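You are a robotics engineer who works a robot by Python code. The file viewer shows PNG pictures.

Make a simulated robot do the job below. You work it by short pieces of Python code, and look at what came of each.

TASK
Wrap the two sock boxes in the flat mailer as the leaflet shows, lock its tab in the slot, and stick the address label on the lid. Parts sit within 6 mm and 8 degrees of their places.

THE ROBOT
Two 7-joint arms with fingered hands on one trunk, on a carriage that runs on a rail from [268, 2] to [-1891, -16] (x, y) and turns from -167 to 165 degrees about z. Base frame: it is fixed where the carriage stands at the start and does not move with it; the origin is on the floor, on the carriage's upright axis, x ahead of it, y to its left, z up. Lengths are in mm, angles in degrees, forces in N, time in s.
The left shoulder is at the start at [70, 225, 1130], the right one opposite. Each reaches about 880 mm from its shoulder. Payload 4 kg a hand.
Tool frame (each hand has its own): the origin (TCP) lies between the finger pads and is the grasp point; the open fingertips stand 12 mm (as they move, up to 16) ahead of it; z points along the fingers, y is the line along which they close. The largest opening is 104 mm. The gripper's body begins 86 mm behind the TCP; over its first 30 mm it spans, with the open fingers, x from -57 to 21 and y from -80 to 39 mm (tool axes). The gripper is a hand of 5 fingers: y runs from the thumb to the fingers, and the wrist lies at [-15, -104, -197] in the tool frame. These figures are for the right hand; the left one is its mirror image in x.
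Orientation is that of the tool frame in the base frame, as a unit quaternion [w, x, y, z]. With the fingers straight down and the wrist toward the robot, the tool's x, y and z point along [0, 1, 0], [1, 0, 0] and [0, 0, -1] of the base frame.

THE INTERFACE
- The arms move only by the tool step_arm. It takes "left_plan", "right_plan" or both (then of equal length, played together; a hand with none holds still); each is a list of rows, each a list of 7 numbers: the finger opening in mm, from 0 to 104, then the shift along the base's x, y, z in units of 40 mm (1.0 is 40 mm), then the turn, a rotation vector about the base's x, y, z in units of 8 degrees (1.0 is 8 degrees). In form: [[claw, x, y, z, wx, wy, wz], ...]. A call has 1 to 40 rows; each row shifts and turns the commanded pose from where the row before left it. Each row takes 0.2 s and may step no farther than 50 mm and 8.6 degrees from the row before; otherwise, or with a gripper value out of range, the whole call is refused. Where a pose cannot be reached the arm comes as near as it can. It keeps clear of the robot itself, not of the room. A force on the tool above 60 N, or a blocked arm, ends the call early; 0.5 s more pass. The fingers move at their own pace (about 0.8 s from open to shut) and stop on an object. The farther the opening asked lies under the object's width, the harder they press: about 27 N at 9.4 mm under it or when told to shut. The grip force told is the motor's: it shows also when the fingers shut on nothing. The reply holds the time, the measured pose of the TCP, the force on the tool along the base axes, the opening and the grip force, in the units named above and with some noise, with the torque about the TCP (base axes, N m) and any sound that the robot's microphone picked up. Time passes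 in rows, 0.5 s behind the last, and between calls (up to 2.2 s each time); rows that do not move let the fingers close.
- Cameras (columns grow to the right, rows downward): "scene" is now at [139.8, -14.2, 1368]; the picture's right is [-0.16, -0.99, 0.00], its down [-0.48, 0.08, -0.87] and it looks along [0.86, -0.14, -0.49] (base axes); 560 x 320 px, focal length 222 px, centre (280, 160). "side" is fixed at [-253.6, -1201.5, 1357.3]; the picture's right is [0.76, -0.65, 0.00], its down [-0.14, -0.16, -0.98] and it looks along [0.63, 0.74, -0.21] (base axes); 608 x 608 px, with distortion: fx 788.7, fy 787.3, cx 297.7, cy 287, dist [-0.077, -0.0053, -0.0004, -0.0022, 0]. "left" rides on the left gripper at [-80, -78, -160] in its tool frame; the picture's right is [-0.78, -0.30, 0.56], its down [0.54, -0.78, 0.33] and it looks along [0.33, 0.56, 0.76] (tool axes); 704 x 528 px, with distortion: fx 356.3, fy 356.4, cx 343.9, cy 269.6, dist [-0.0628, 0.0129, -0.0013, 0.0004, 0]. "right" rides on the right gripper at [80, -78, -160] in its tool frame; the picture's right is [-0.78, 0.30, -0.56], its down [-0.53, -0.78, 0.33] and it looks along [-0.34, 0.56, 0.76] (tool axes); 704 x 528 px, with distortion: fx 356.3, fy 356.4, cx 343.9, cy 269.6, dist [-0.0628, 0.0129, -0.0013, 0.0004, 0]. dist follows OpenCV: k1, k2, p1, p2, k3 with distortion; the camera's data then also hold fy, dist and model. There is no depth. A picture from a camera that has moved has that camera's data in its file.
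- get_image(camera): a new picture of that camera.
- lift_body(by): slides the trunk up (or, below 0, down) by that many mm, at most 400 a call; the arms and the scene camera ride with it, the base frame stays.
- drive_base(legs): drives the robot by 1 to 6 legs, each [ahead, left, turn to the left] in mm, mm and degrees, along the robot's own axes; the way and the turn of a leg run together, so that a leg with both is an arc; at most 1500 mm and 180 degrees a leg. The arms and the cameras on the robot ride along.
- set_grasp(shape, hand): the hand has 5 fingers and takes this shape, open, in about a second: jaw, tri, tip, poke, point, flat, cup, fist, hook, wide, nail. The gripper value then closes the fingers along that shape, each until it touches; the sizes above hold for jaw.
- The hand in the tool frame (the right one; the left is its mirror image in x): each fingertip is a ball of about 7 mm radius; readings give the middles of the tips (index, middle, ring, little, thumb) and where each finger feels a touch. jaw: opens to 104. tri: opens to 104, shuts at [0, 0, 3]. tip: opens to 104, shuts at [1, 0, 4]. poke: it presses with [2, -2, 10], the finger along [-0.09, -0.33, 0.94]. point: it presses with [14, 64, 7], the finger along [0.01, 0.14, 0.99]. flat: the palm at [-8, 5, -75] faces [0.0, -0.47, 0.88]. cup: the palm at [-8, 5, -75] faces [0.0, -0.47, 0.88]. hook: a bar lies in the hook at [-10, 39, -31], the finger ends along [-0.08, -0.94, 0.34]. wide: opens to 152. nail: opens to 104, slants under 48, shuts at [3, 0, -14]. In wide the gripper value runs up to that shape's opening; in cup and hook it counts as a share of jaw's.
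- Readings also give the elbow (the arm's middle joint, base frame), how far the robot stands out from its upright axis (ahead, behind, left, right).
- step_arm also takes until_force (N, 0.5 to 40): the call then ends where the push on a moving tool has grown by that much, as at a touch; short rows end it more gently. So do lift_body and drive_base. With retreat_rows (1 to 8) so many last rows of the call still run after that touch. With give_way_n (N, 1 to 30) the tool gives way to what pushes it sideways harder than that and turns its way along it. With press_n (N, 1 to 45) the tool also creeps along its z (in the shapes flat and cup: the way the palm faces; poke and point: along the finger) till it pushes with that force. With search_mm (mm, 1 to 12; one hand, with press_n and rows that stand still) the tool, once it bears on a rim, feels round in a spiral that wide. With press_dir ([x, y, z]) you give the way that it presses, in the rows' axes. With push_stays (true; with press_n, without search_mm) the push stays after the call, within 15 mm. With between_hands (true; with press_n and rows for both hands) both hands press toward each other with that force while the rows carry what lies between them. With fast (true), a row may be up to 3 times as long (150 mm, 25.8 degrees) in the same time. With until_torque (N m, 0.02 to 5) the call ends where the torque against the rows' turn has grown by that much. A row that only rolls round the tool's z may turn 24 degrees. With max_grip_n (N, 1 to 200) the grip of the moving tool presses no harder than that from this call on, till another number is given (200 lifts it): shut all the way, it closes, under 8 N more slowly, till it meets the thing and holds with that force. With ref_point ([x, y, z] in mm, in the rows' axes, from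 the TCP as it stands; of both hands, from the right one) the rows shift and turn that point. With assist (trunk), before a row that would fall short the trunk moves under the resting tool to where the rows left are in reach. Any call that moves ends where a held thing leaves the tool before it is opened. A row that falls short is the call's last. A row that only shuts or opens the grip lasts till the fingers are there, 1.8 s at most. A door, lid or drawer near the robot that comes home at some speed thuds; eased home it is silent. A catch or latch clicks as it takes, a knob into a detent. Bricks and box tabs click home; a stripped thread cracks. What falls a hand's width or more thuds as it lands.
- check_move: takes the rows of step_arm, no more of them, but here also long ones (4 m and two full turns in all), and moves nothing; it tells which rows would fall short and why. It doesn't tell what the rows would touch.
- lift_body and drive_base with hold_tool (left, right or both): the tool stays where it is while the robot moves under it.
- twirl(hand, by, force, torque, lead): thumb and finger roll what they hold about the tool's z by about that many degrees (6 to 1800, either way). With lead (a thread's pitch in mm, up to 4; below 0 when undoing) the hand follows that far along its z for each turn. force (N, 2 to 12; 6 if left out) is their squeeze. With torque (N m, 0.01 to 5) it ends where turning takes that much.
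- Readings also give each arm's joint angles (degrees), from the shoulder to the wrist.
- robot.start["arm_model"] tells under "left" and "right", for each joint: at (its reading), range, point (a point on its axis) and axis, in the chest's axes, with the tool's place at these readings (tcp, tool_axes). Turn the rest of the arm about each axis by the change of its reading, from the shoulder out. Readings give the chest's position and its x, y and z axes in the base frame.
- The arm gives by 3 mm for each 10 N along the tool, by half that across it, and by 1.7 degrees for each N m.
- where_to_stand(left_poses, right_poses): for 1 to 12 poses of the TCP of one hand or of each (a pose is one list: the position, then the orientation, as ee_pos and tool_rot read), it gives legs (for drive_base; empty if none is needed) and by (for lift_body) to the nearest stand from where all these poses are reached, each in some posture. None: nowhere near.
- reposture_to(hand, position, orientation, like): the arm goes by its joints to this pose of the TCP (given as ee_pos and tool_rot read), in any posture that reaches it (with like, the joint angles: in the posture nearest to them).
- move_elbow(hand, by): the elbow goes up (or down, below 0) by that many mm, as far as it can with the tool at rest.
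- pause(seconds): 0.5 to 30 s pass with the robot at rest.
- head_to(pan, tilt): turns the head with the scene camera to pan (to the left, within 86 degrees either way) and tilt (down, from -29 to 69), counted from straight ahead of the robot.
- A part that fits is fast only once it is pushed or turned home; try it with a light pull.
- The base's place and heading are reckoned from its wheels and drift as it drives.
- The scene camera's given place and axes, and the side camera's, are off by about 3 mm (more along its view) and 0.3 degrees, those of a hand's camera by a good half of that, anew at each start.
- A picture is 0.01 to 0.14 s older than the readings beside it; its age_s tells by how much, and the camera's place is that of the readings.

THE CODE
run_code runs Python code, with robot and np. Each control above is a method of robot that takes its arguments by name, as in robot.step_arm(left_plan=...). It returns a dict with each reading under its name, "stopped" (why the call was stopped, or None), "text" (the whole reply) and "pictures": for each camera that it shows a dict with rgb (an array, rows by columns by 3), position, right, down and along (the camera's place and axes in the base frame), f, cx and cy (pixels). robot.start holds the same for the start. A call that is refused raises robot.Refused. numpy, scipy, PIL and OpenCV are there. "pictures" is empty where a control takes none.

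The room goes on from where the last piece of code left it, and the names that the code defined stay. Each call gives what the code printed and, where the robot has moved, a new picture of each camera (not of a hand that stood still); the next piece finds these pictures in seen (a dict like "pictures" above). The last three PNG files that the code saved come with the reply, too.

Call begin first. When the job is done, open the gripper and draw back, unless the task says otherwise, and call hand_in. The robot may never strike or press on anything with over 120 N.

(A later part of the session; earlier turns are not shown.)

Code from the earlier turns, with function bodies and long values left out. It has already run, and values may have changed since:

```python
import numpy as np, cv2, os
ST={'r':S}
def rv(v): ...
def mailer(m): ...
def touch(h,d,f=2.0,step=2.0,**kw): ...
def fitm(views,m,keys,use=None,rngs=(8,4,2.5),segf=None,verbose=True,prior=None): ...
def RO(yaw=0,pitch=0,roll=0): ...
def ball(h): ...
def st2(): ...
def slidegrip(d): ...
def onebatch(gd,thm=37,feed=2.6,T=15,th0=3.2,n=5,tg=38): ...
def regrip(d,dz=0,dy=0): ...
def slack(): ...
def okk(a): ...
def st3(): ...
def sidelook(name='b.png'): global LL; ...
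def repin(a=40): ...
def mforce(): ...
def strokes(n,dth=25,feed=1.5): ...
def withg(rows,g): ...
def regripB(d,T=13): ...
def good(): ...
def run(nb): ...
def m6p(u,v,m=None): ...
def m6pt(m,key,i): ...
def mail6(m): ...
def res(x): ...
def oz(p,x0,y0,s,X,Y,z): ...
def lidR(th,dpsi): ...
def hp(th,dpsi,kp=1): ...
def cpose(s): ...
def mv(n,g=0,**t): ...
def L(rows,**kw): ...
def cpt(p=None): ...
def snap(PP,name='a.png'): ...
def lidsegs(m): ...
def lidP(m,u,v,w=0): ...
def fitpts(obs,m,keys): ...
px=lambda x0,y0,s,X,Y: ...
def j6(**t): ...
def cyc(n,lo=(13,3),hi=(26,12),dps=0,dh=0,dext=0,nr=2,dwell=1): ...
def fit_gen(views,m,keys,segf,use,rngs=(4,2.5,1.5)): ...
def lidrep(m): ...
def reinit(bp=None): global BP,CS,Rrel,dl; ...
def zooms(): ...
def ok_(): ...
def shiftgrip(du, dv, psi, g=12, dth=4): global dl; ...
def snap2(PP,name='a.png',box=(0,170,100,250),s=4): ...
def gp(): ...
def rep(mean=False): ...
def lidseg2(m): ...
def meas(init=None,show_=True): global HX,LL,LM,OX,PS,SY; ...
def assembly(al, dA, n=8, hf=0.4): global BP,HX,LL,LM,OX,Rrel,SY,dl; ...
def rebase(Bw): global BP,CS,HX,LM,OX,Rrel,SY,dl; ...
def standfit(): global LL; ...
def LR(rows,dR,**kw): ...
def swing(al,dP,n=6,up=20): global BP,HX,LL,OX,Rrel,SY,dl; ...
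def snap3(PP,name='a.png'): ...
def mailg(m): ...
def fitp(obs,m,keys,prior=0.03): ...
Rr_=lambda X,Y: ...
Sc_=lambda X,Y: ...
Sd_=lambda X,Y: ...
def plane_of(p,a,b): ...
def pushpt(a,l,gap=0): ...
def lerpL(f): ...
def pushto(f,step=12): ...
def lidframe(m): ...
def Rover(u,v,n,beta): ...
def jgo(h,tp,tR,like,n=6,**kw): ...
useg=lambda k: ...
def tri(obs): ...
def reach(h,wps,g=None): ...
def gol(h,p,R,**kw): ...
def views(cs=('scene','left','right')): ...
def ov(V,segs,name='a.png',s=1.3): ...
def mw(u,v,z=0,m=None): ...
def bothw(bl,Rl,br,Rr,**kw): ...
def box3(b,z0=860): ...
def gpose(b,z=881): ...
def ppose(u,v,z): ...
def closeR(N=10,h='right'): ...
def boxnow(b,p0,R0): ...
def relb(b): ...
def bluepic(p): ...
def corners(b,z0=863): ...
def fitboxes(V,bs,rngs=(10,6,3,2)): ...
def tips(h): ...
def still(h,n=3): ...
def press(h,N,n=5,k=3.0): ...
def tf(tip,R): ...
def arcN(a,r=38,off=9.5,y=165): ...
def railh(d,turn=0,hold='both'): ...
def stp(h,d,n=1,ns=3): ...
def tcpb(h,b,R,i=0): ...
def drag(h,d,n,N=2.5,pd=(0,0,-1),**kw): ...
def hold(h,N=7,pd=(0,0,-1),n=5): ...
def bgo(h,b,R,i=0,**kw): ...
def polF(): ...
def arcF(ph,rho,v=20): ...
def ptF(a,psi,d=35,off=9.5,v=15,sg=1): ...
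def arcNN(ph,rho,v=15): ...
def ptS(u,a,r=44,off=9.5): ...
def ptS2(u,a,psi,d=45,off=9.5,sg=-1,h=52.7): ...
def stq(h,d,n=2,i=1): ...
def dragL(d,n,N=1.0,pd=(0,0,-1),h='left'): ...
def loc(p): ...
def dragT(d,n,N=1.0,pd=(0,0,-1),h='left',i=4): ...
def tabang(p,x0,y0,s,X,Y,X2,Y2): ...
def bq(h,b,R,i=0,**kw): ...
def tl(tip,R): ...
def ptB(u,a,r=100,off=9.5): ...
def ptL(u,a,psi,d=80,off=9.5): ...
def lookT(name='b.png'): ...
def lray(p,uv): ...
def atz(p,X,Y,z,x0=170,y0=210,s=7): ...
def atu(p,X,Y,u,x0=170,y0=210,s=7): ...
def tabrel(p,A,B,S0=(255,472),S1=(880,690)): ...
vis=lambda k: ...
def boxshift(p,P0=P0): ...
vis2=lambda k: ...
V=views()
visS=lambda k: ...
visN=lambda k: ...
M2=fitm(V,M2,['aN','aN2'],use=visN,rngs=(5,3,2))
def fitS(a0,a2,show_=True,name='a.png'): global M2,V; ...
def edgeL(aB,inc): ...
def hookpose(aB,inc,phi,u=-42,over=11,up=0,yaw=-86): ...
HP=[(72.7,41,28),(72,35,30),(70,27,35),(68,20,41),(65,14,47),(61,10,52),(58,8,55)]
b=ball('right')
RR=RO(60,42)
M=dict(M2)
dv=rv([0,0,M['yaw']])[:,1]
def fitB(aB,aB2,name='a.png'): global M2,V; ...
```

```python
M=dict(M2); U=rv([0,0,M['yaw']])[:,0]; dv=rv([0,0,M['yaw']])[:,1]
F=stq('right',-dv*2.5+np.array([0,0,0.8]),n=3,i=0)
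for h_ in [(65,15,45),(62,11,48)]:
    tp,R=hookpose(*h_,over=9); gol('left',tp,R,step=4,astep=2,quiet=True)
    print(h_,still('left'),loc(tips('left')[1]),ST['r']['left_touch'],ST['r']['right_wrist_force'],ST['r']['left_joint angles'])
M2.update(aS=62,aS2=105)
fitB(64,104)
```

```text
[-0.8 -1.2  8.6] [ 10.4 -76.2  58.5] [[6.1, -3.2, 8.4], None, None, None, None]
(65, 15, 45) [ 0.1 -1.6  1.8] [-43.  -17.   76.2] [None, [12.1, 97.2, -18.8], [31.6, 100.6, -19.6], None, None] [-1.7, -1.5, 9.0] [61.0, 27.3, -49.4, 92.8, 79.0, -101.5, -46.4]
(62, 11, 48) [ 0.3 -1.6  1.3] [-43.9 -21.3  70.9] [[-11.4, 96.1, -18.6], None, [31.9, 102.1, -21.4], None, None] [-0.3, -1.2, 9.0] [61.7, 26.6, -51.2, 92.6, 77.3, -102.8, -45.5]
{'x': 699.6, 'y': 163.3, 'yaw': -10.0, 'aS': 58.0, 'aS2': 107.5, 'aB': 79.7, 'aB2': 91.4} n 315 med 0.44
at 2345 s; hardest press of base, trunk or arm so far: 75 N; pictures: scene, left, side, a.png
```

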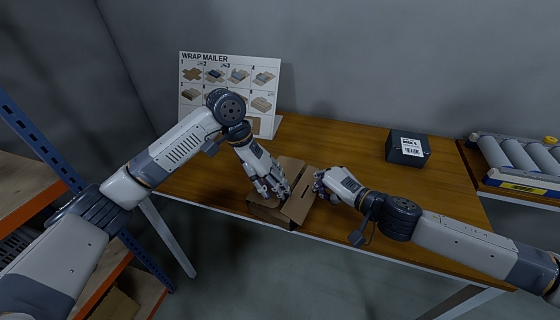

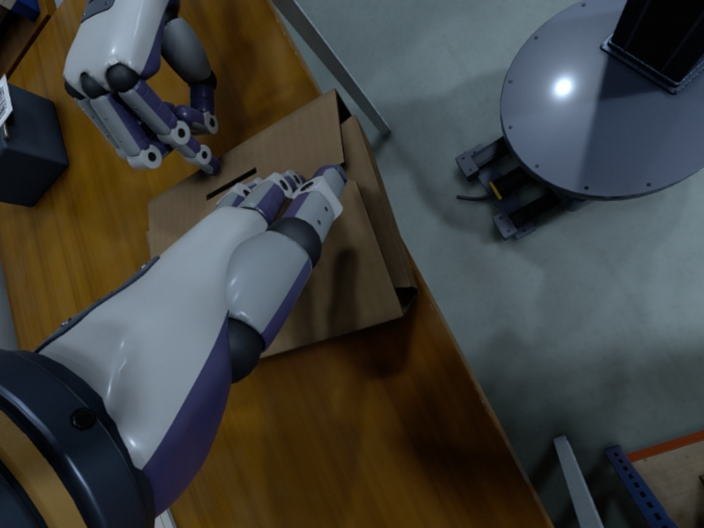

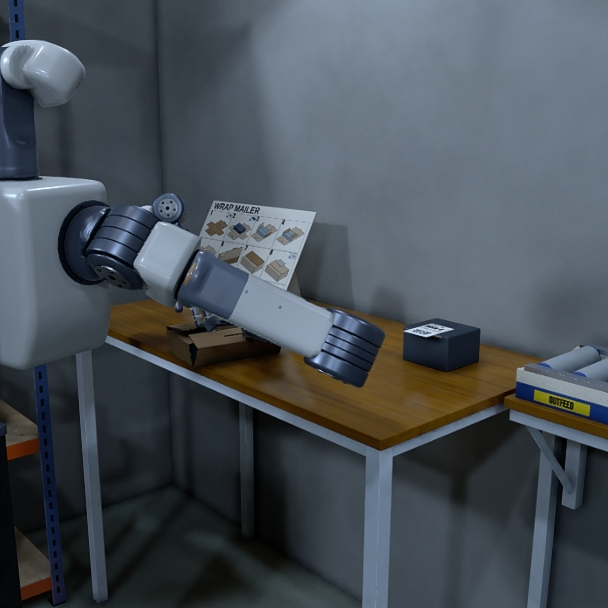

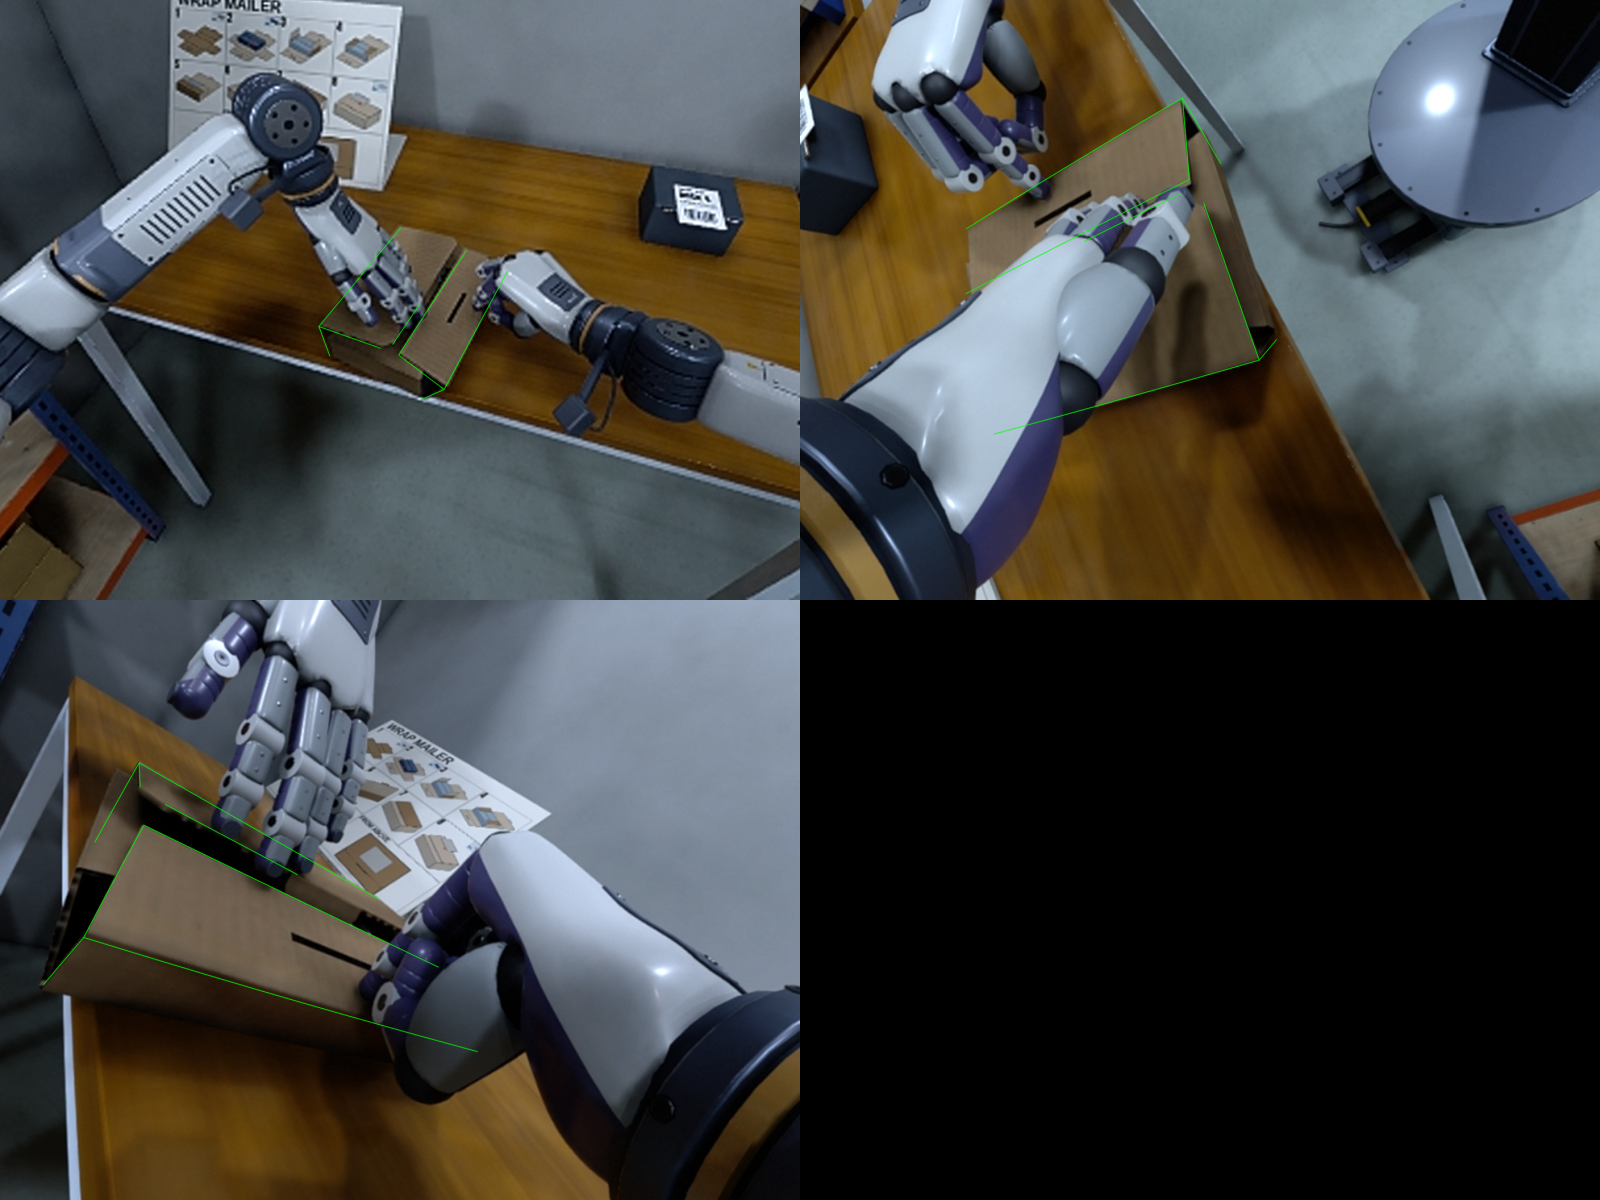

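```python
M=dict(M2); U=rv([0,0,M['yaw']])[:,0]; dv=rv([0,0,M['yaw']])[:,1]
print(loc(ball('right')),[loc(t) for t in tips('left')])
for k in range(3):
    F=stq('right',np.array([0,0,3.5])+dv*0.5,n=3,i=0)
F=stq('right',np.array([0,0,18])-dv*3,n=3,i=0)
fitS(66,87,False); fitB(79,91)
```

```text
[ 10.4 -83.4  56.8] [array([-68.8, -23.3,  75.6]), array([-44.3, -29.8,  70.9]), array([-25.4, -15.5,  74.8]), array([-6.5,  9.2, 92.7]), array([-102.6,    0.2,  110.1])]
   [-0.8 -0.2  3.9] [ 10.6 -81.6  59.4] [[5.7, -5.1, 9.3], None, None, None, None]
   [ 0.  -0.2  0.2] [ 14.5 -75.3  61.7] [[5.7, -5.1, 9.3], None, None, None, None]
   [ 0.   0.1 -0.1] [ 12.9 -74.6  65.9] [[5.7, -5.1, 9.3], None, None, None, None]
   [ 0.1 -0.5  0. ] [ 13.5 -76.8  84.1] [[5.7, -5.1, 9.3], None, None, None, None]
{'x': 699.7, 'y': 164.2, 'yaw': -9.9, 'aS': 60.1, 'aS2': 92.5} n 360 med 0.53
{'x': 699.2, 'y': 161.7, 'yaw': -10.0, 'aS': 61.9, 'aS2': 91.0, 'aB': 75.4, 'aB2': 95.4} n 384 med 0.46
at 2353 s; hardest press of base, trunk or arm so far: 75 N; pictures: scene, right, side, a.png
```

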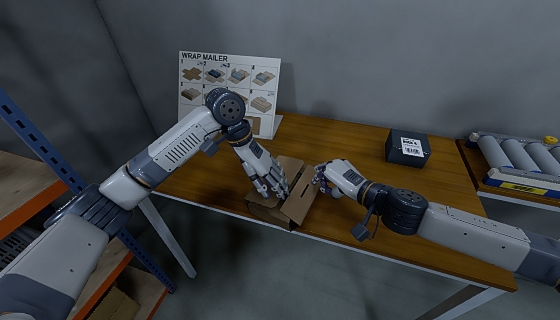

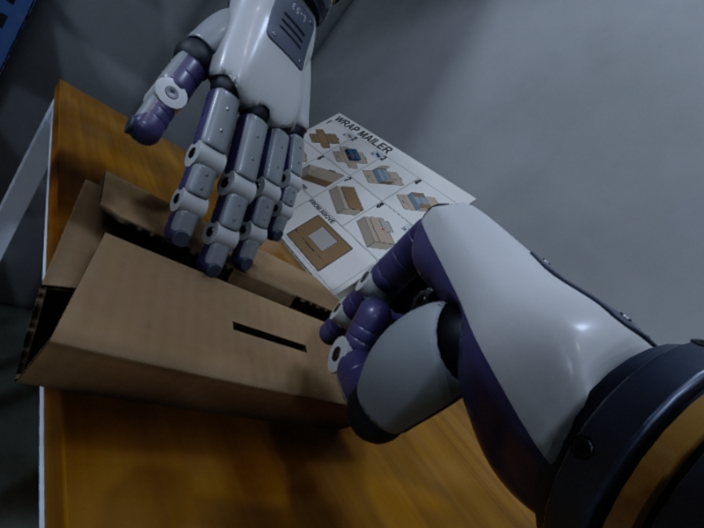

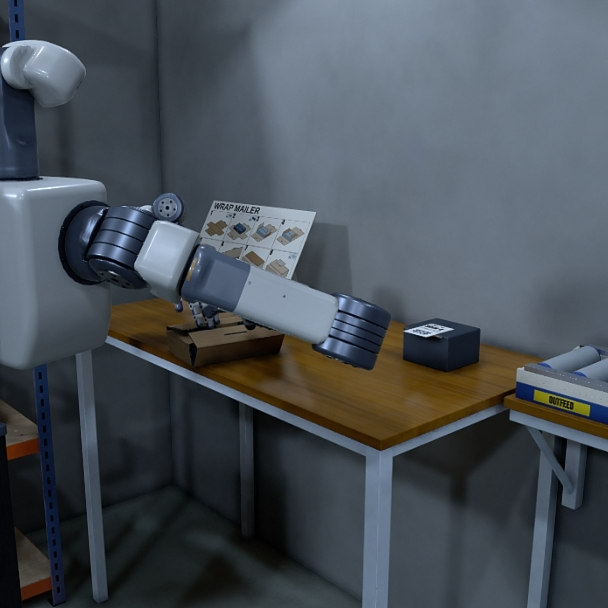

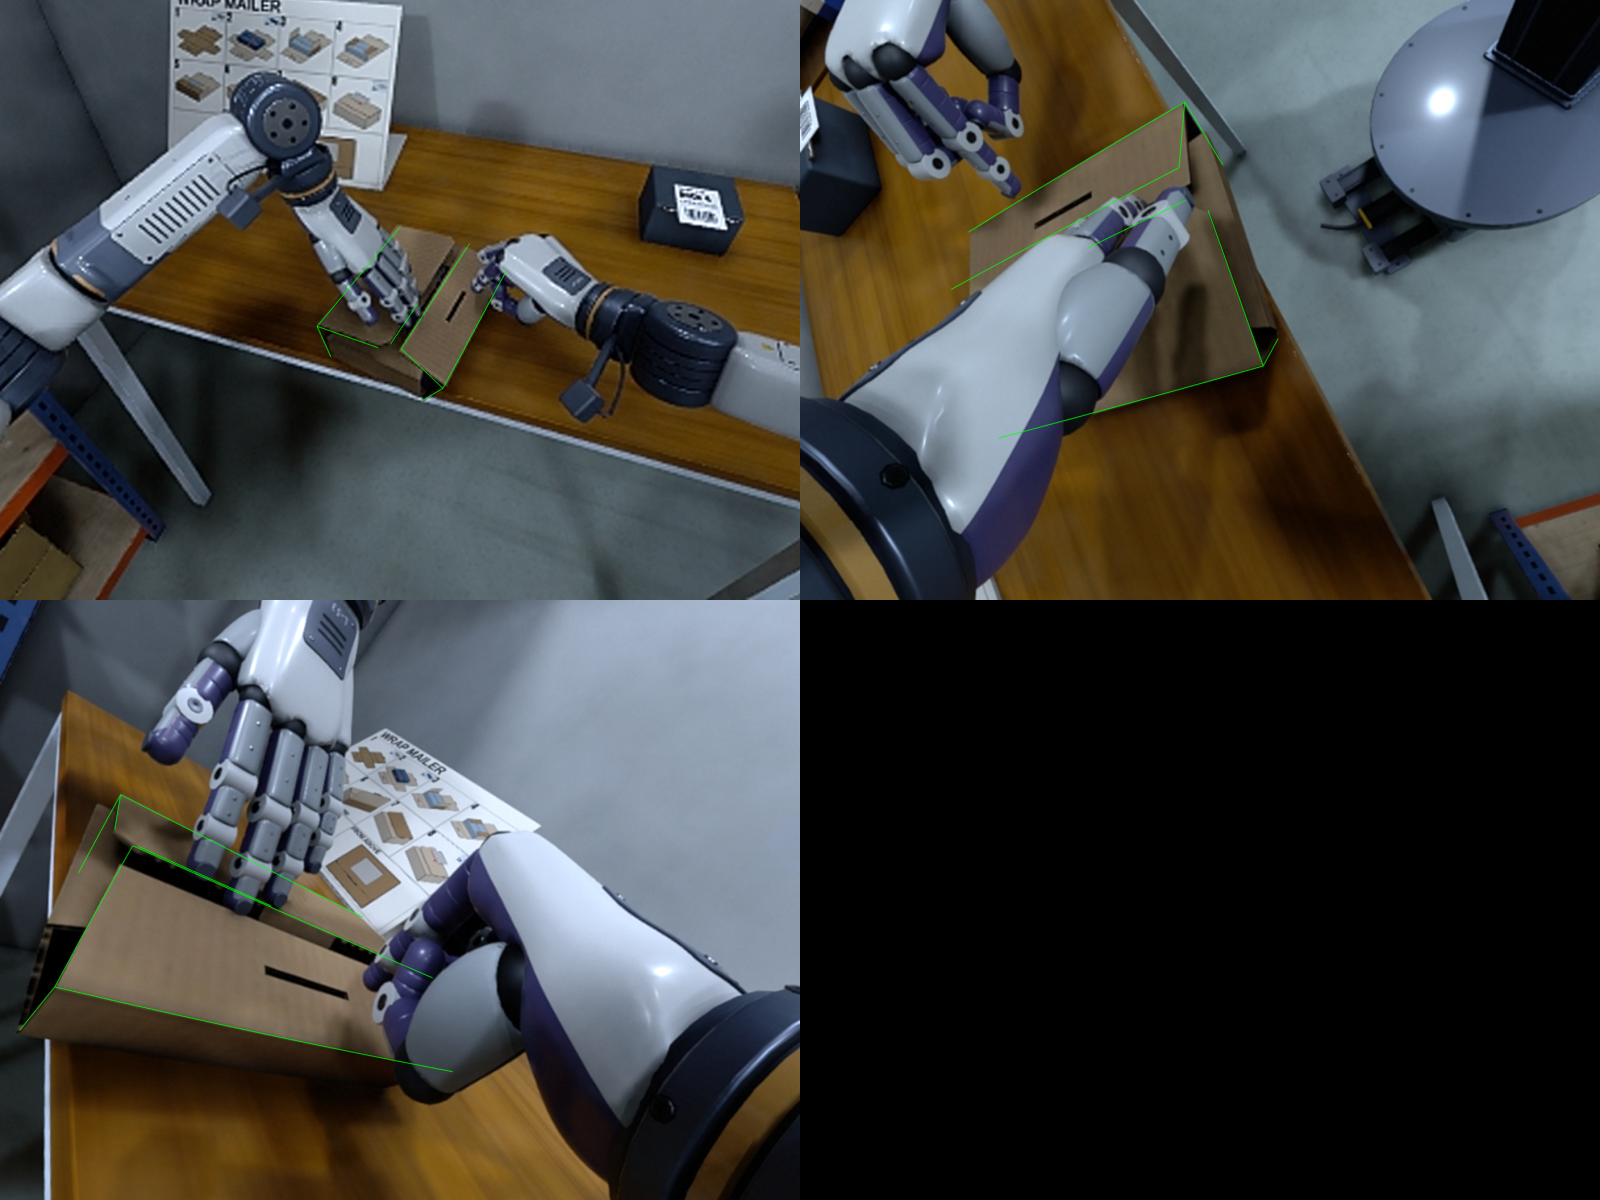

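```python
M.update(x=699.5,y=163,yaw=-10.0); U=rv([0,0,M['yaw']])[:,0]; dv=rv([0,0,M['yaw']])[:,1]
RR=RO(58,35)
bq('right',mw(44,-60,84),RR,step=12,astep=3)
touch('right',(0,0,-30),f=3.0)
print(loc(ball('right')))
press('right',12)
print(loc(ball('right')),ST['r']['right_fingertips'][0],still('left'),[loc(t) for t in tips('left')[:3]])
fitS(60,112,False); fitB(77,94)
```

```text
None [ 0.1  0.  -0.1] [ 43.3 -59.4  84.3] [[5.7, -5.1, 9.3], None, None, None, None]
t=2358.5 stopped=stopped in row 13 (right hand): the force on the tool changed by as much as was asked; the commanded pose now lies on the row's line, as far along as the tool got
  right p=[733.6, 93.2, 925.4] q=[0.08, 0.261, 0.918, 0.289] F=[0.3, 0.4, 1.8] T=[0.01, -0.03, -0.05] gap=0.1 gf=0.0
  left_touch: [None, [10.3, 106.2, -17.7], [32.7, 100.4, -18.4], None, None]
  right_touch: [[4.3, 0.9, 10.3], None, None, None, None]
[ 45.5 -60.9  62.6]
  press right [0.8, -0.6, 9.4] [731.3  95.7 919.4]
[ 43.  -60.7  59.4] [2.1, 0.9, 2.8] [ 0.2 -0.9  1.5] [array([-70.4, -22.6,  77.6]), array([-45.2, -24.1,  69.4]), array([-26.5, -13.2,  76.5])]
{'x': 699.6, 'y': 161.4, 'yaw': -9.5, 'aS': 65.9, 'aS2': 106.1} n 374 med 0.44
{'x': 699.5, 'y': 161.1, 'yaw': -9.7, 'aS': 66.0, 'aS2': 105.9, 'aB': 75.5, 'aB2': 94.2} n 368 med 0.44
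at 2368 s; hardest press of base, trunk or arm so far: 75 N; pictures: scene, right, side, a.png
```

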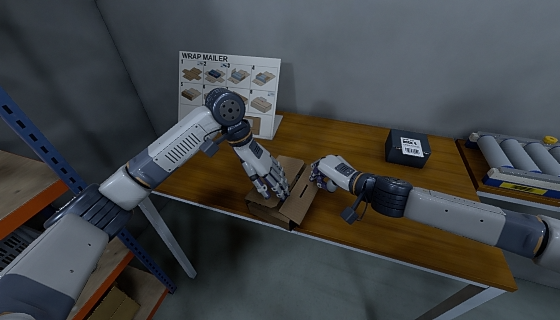

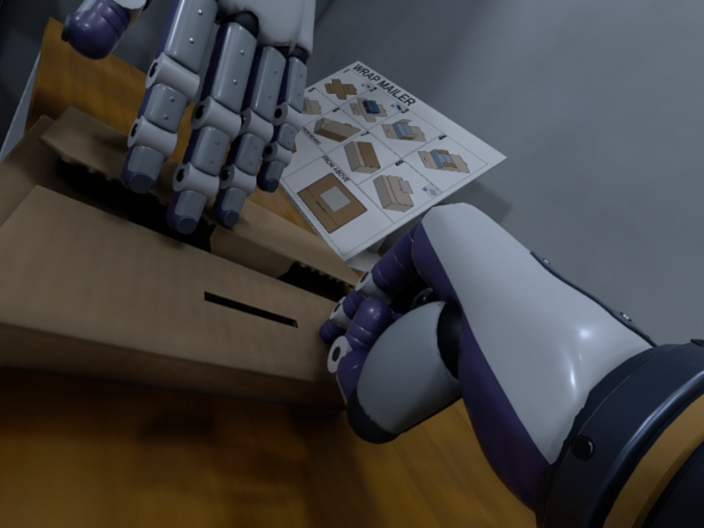

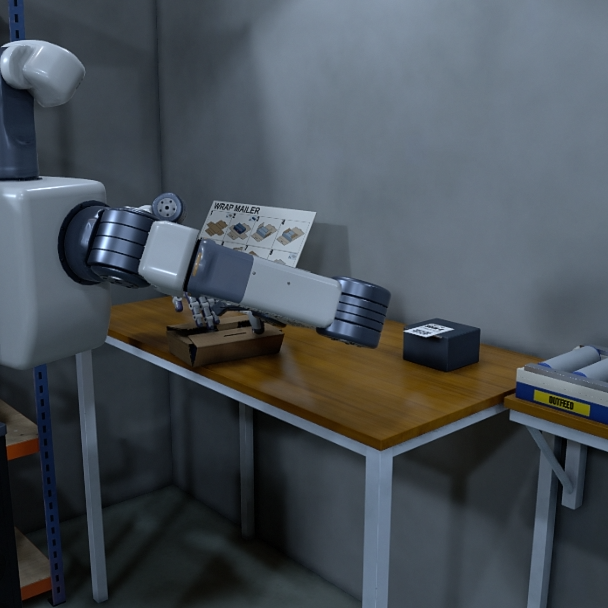

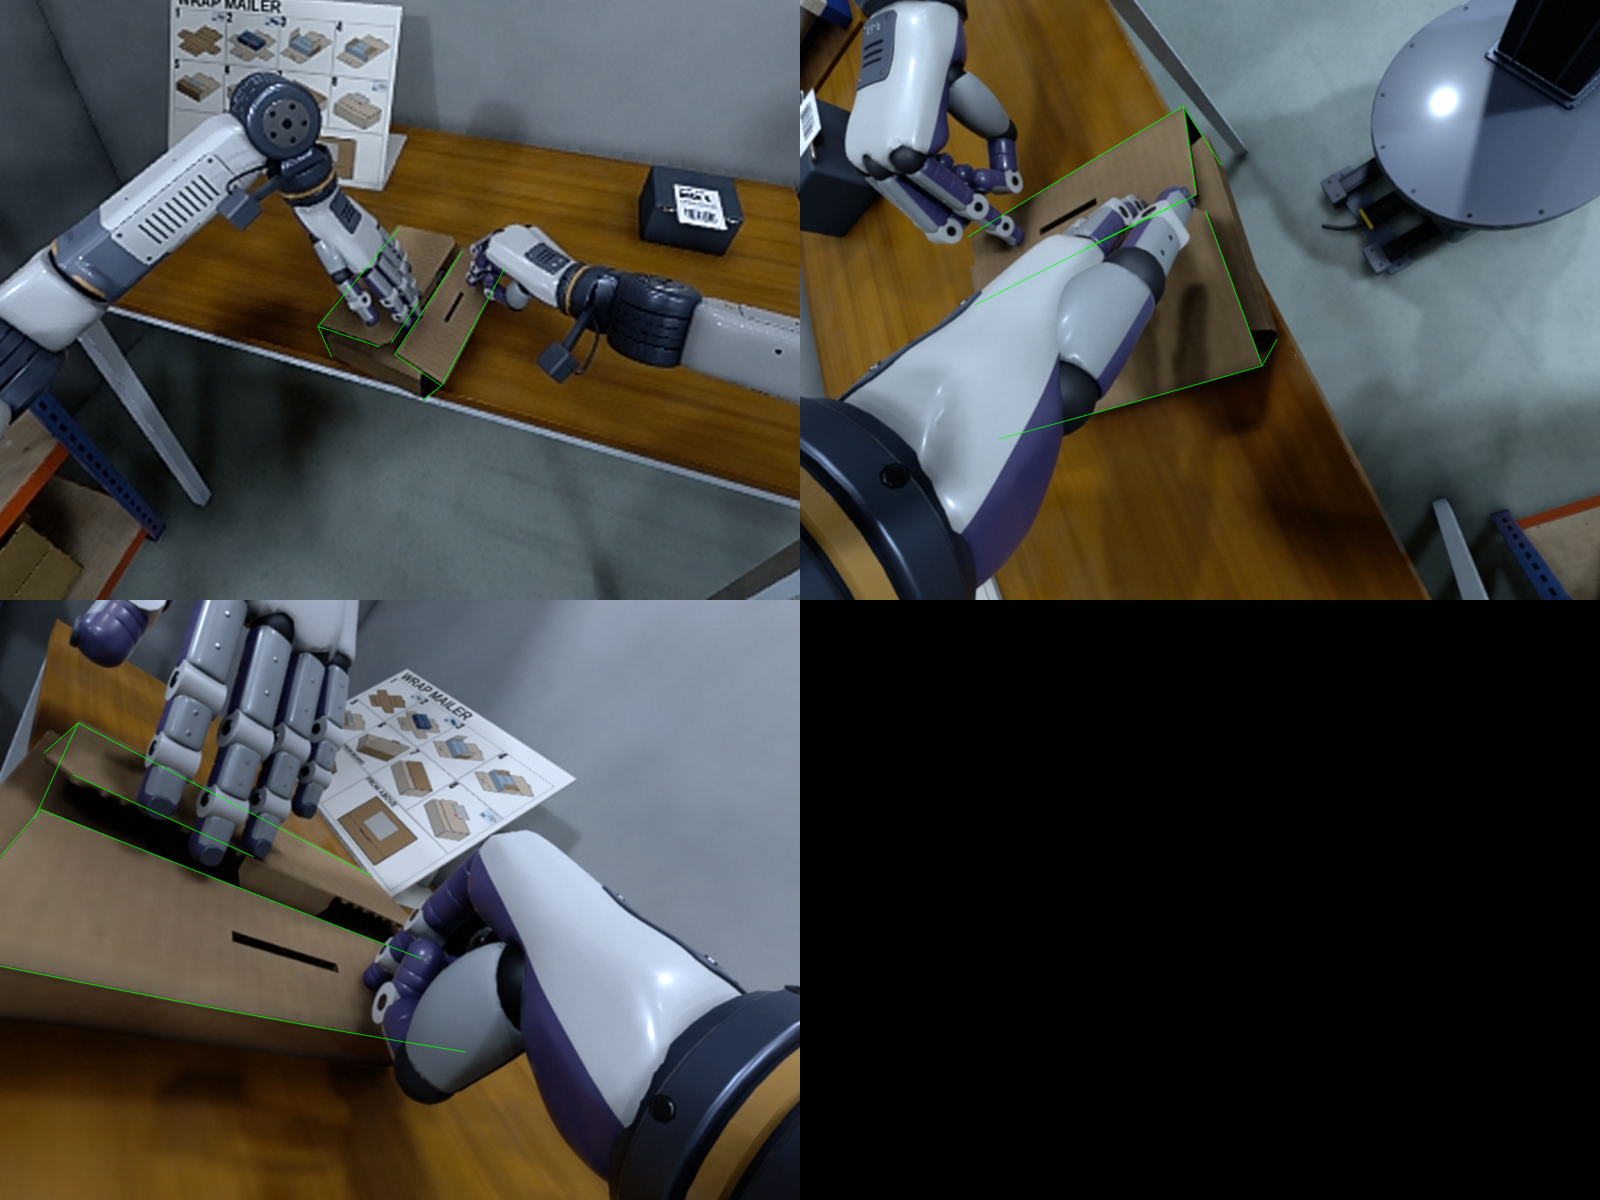

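```python
M=dict(M2); U=rv([0,0,M['yaw']])[:,0]; dv=rv([0,0,M['yaw']])[:,1]
hold('right',13)
for a,b in((2,-4),(3.5,-3),(4,-2.5)):
    F=stq('left',dv*a+np.array([0,0,b]),n=3); print(ST['r']['right_wrist_force'])
fitB(66,106)
```

```text
hold right None [0.9, -0.2, 12.7] [732.8  94.4 916.8]
   [-0.1 -0.8  0.9] [-44.7 -23.   66.2] [None, [11.8, 100.1, -19.9], [32.7, 100.8, -19.9], None, None]
[-1.7, -3.0, 12.0]
   [ 0.4 -2.   1.7] [-45.7 -16.   62.4] [None, [11.7, 98.2, -18.0], [33.5, 98.6, -16.8], None, None]
[-1.8, -2.3, 12.1]
   [-0.  -2.   1.7] [-46.9 -12.7  59.8] [None, [11.7, 99.5, -17.1], None, None, None]
[-2.2, -2.5, 11.7]
{'x': 700.4, 'y': 164.1, 'yaw': -9.8, 'aS': 63.9, 'aS2': 109.3, 'aB': 67.3, 'aB2': 108.0} n 355 med 0.46
at 2377 s; hardest press of base, trunk or arm so far: 75 N; pictures: scene, left, side, a.png
```

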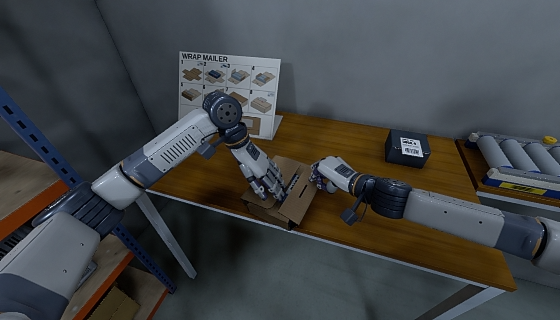

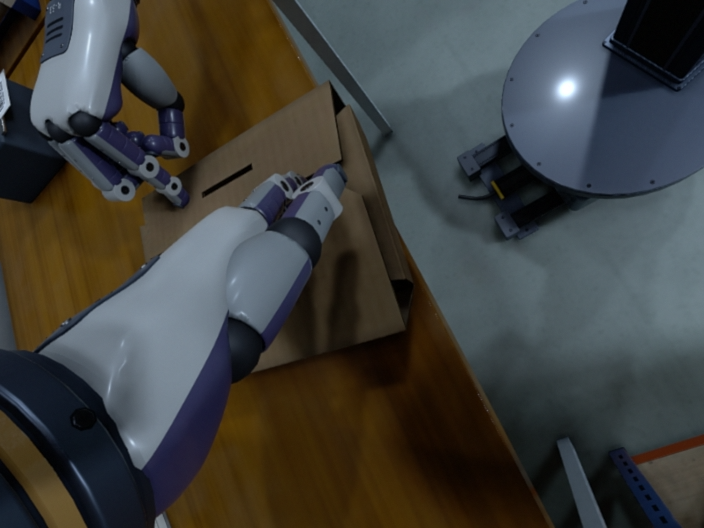

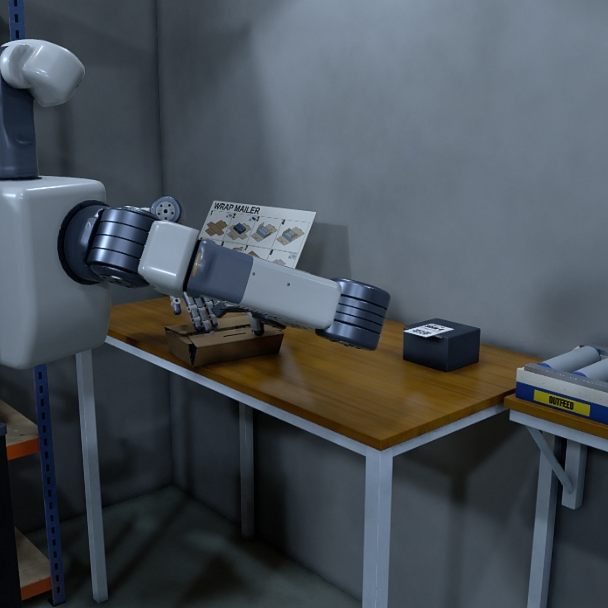

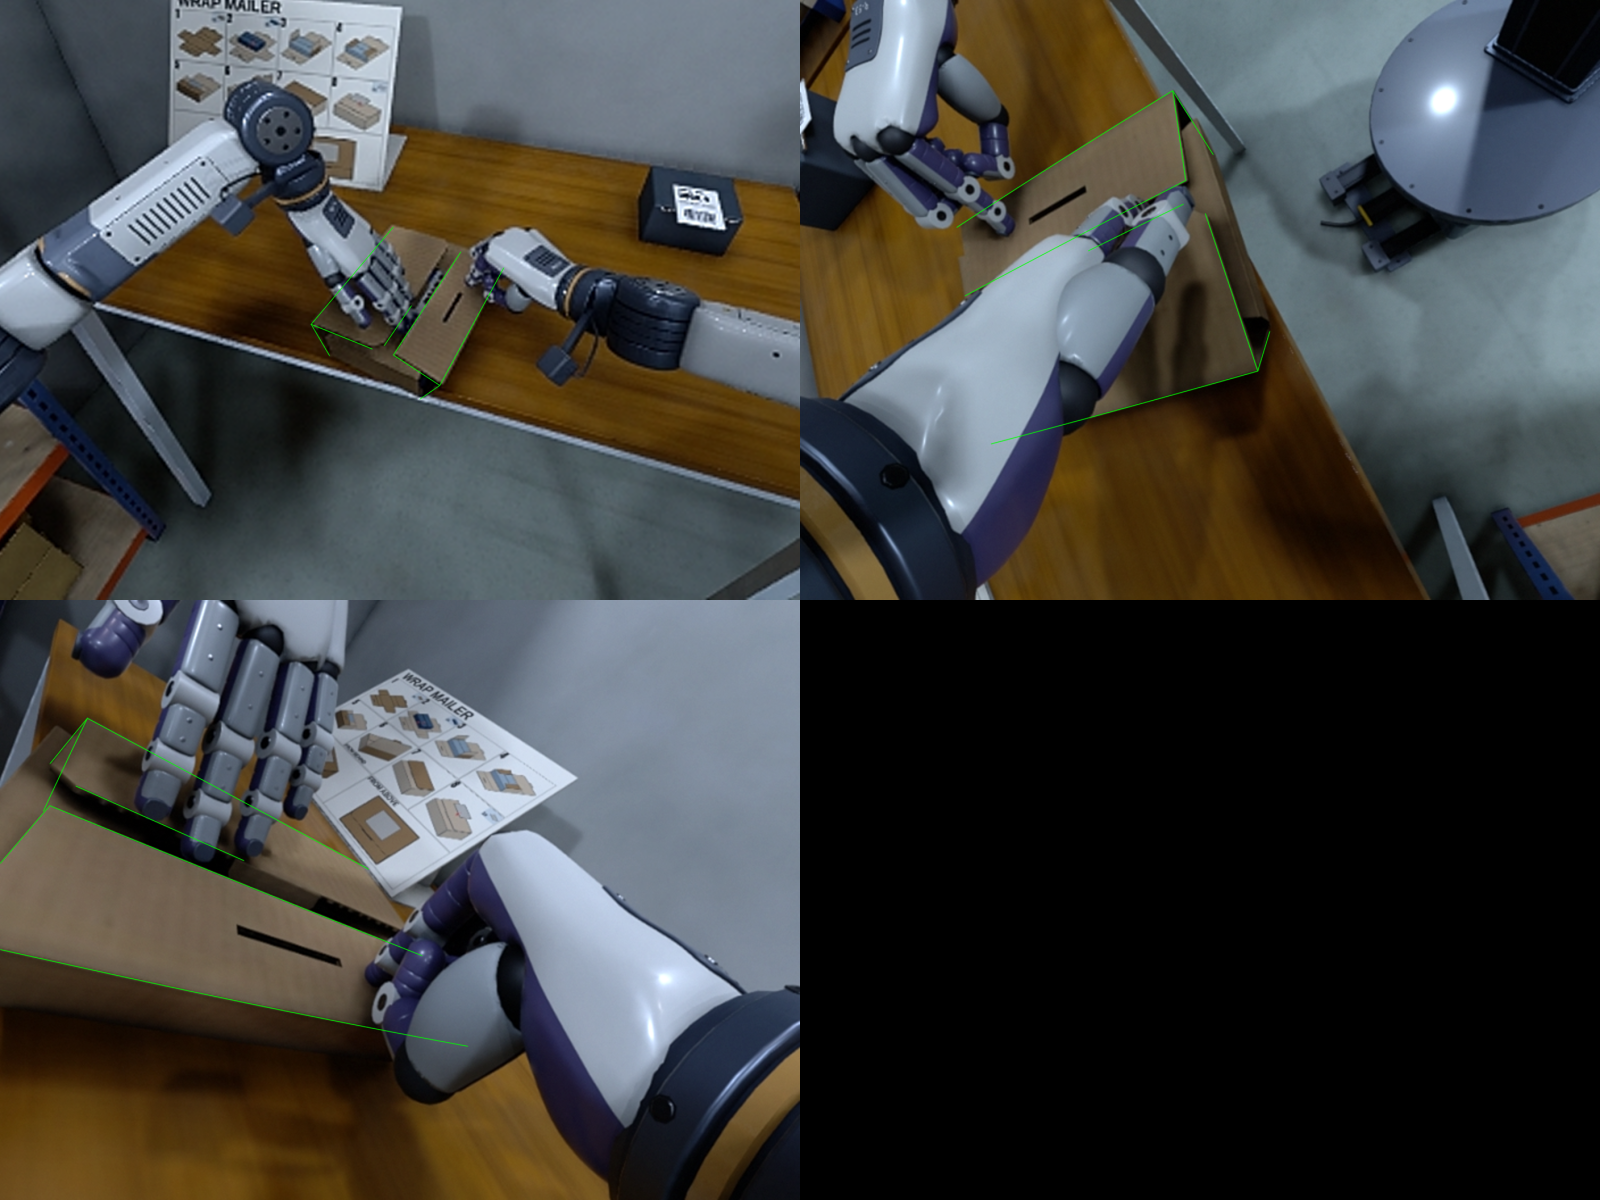

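```python
for a,b in((4,-1.5),(4.5,-1)):
    F=stq('left',dv*a+np.array([0,0,b]),n=2); print(ST['r']['right_wrist_force'])
fitB(60,114)
```

```text
[-0.1 -1.6  1.2] [-47.4  -9.8  60.2] [None, [11.7, 100.9, -17.8], None, None, None]
[-1.2, -1.5, 13.1]
   [-0.3 -3.8  2.4] [-46.   -5.3  59.3] [None, [12.3, 99.4, -13.0], None, None, None]
[-0.8, -1.3, 11.9]
{'x': 701.1, 'y': 165.0, 'yaw': -9.8, 'aS': 64.3, 'aS2': 109.1, 'aB': 60.9, 'aB2': 114.1} n 354 med 0.38
at 2381 s; hardest press of base, trunk or arm so far: 75 N; pictures: scene, left, side, a.png
```

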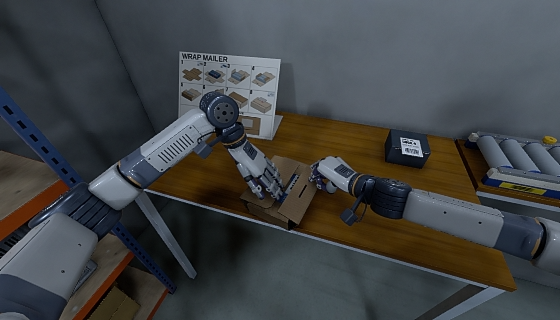

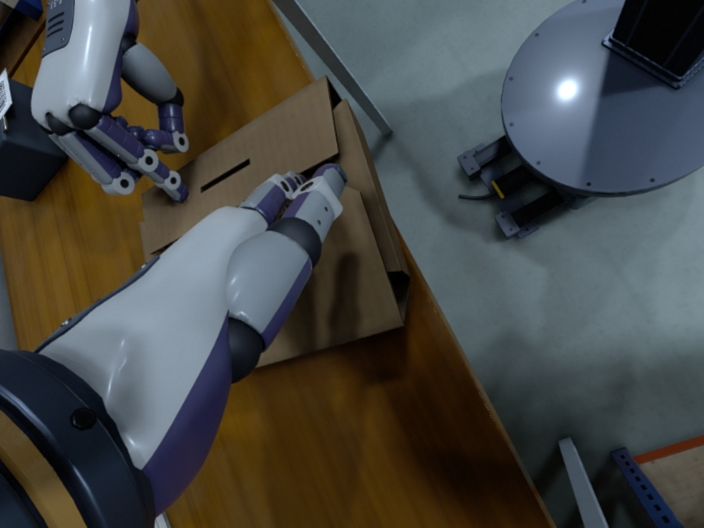

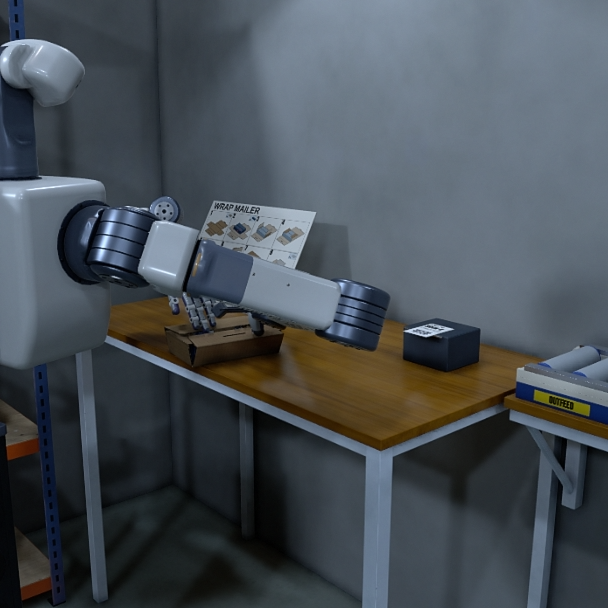

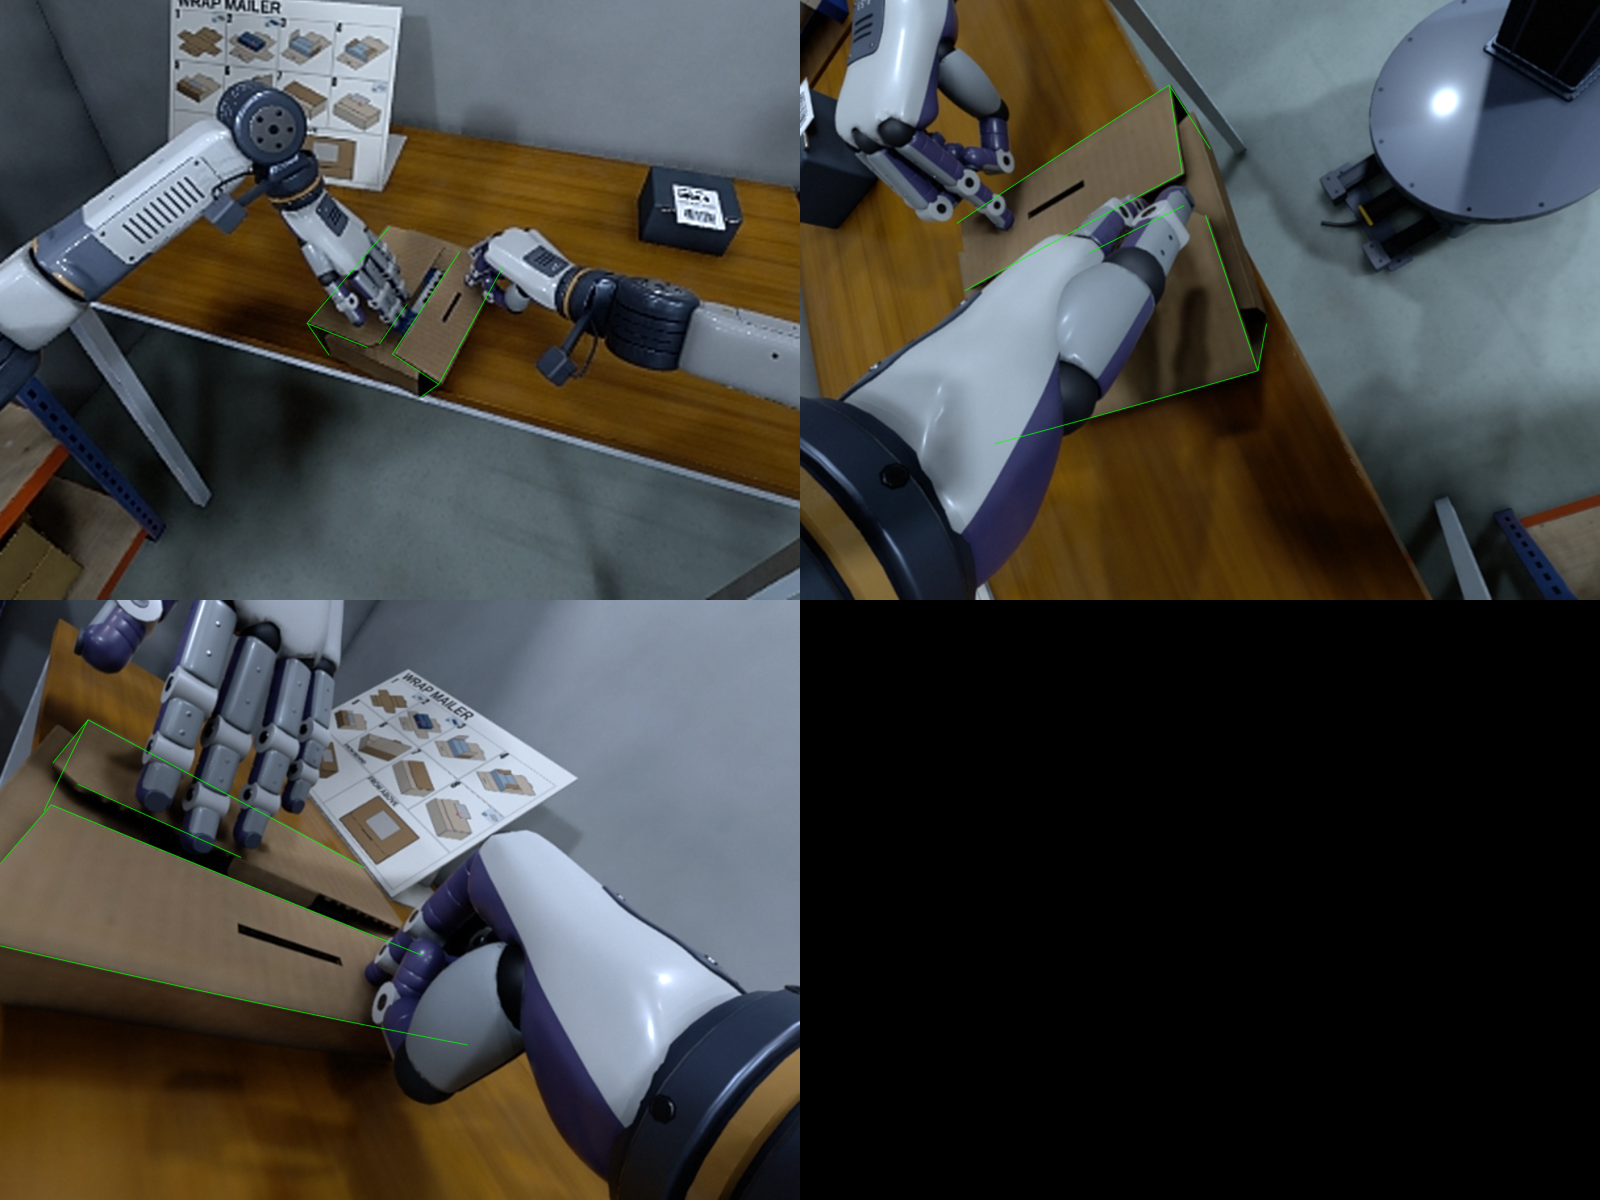

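```python
M=dict(M2); U=rv([0,0,M['yaw']])[:,0]; dv=rv([0,0,M['yaw']])[:,1]
for a,b in((-7,4),(-5,10),(-2,14),(0,14)):
    F=stq('left',dv*a+np.array([0,0,b]),n=3); print(ST['r']['right_wrist_force'])
fitB(71,90)
```

```text
[ 0.1 -1.7  1.1] [-47.5 -15.8  60.4] [None, [12.0, 100.5, -17.4], None, None, None]
[-1.1, -1.7, 13.3]
   [-0.1 -0.6  0.8] [-47.3 -20.3  72.2] [None, None, [32.2, 101.0, -19.1], None, None]
[-0.6, -0.9, 12.8]
   [-0.  -0.1  0.5] [-46.3 -22.2  86.3] [None, None, [32.2, 101.0, -19.1], None, None]
[-0.3, -0.7, 13.1]
   [-0.  -0.1  0.1] [-47.  -22.   99.6] [None, None, [32.2, 101.0, -19.1], None, None]
[-0.1, -1.3, 13.7]
{'x': 702.2, 'y': 169.0, 'yaw': -9.8, 'aS': 60.7, 'aS2': 112.6, 'aB': 73.4, 'aB2': 86.3} n 346 med 0.25
at 2388 s; hardest press of base, trunk or arm so far: 75 N; pictures: scene, left, side, a.png
```

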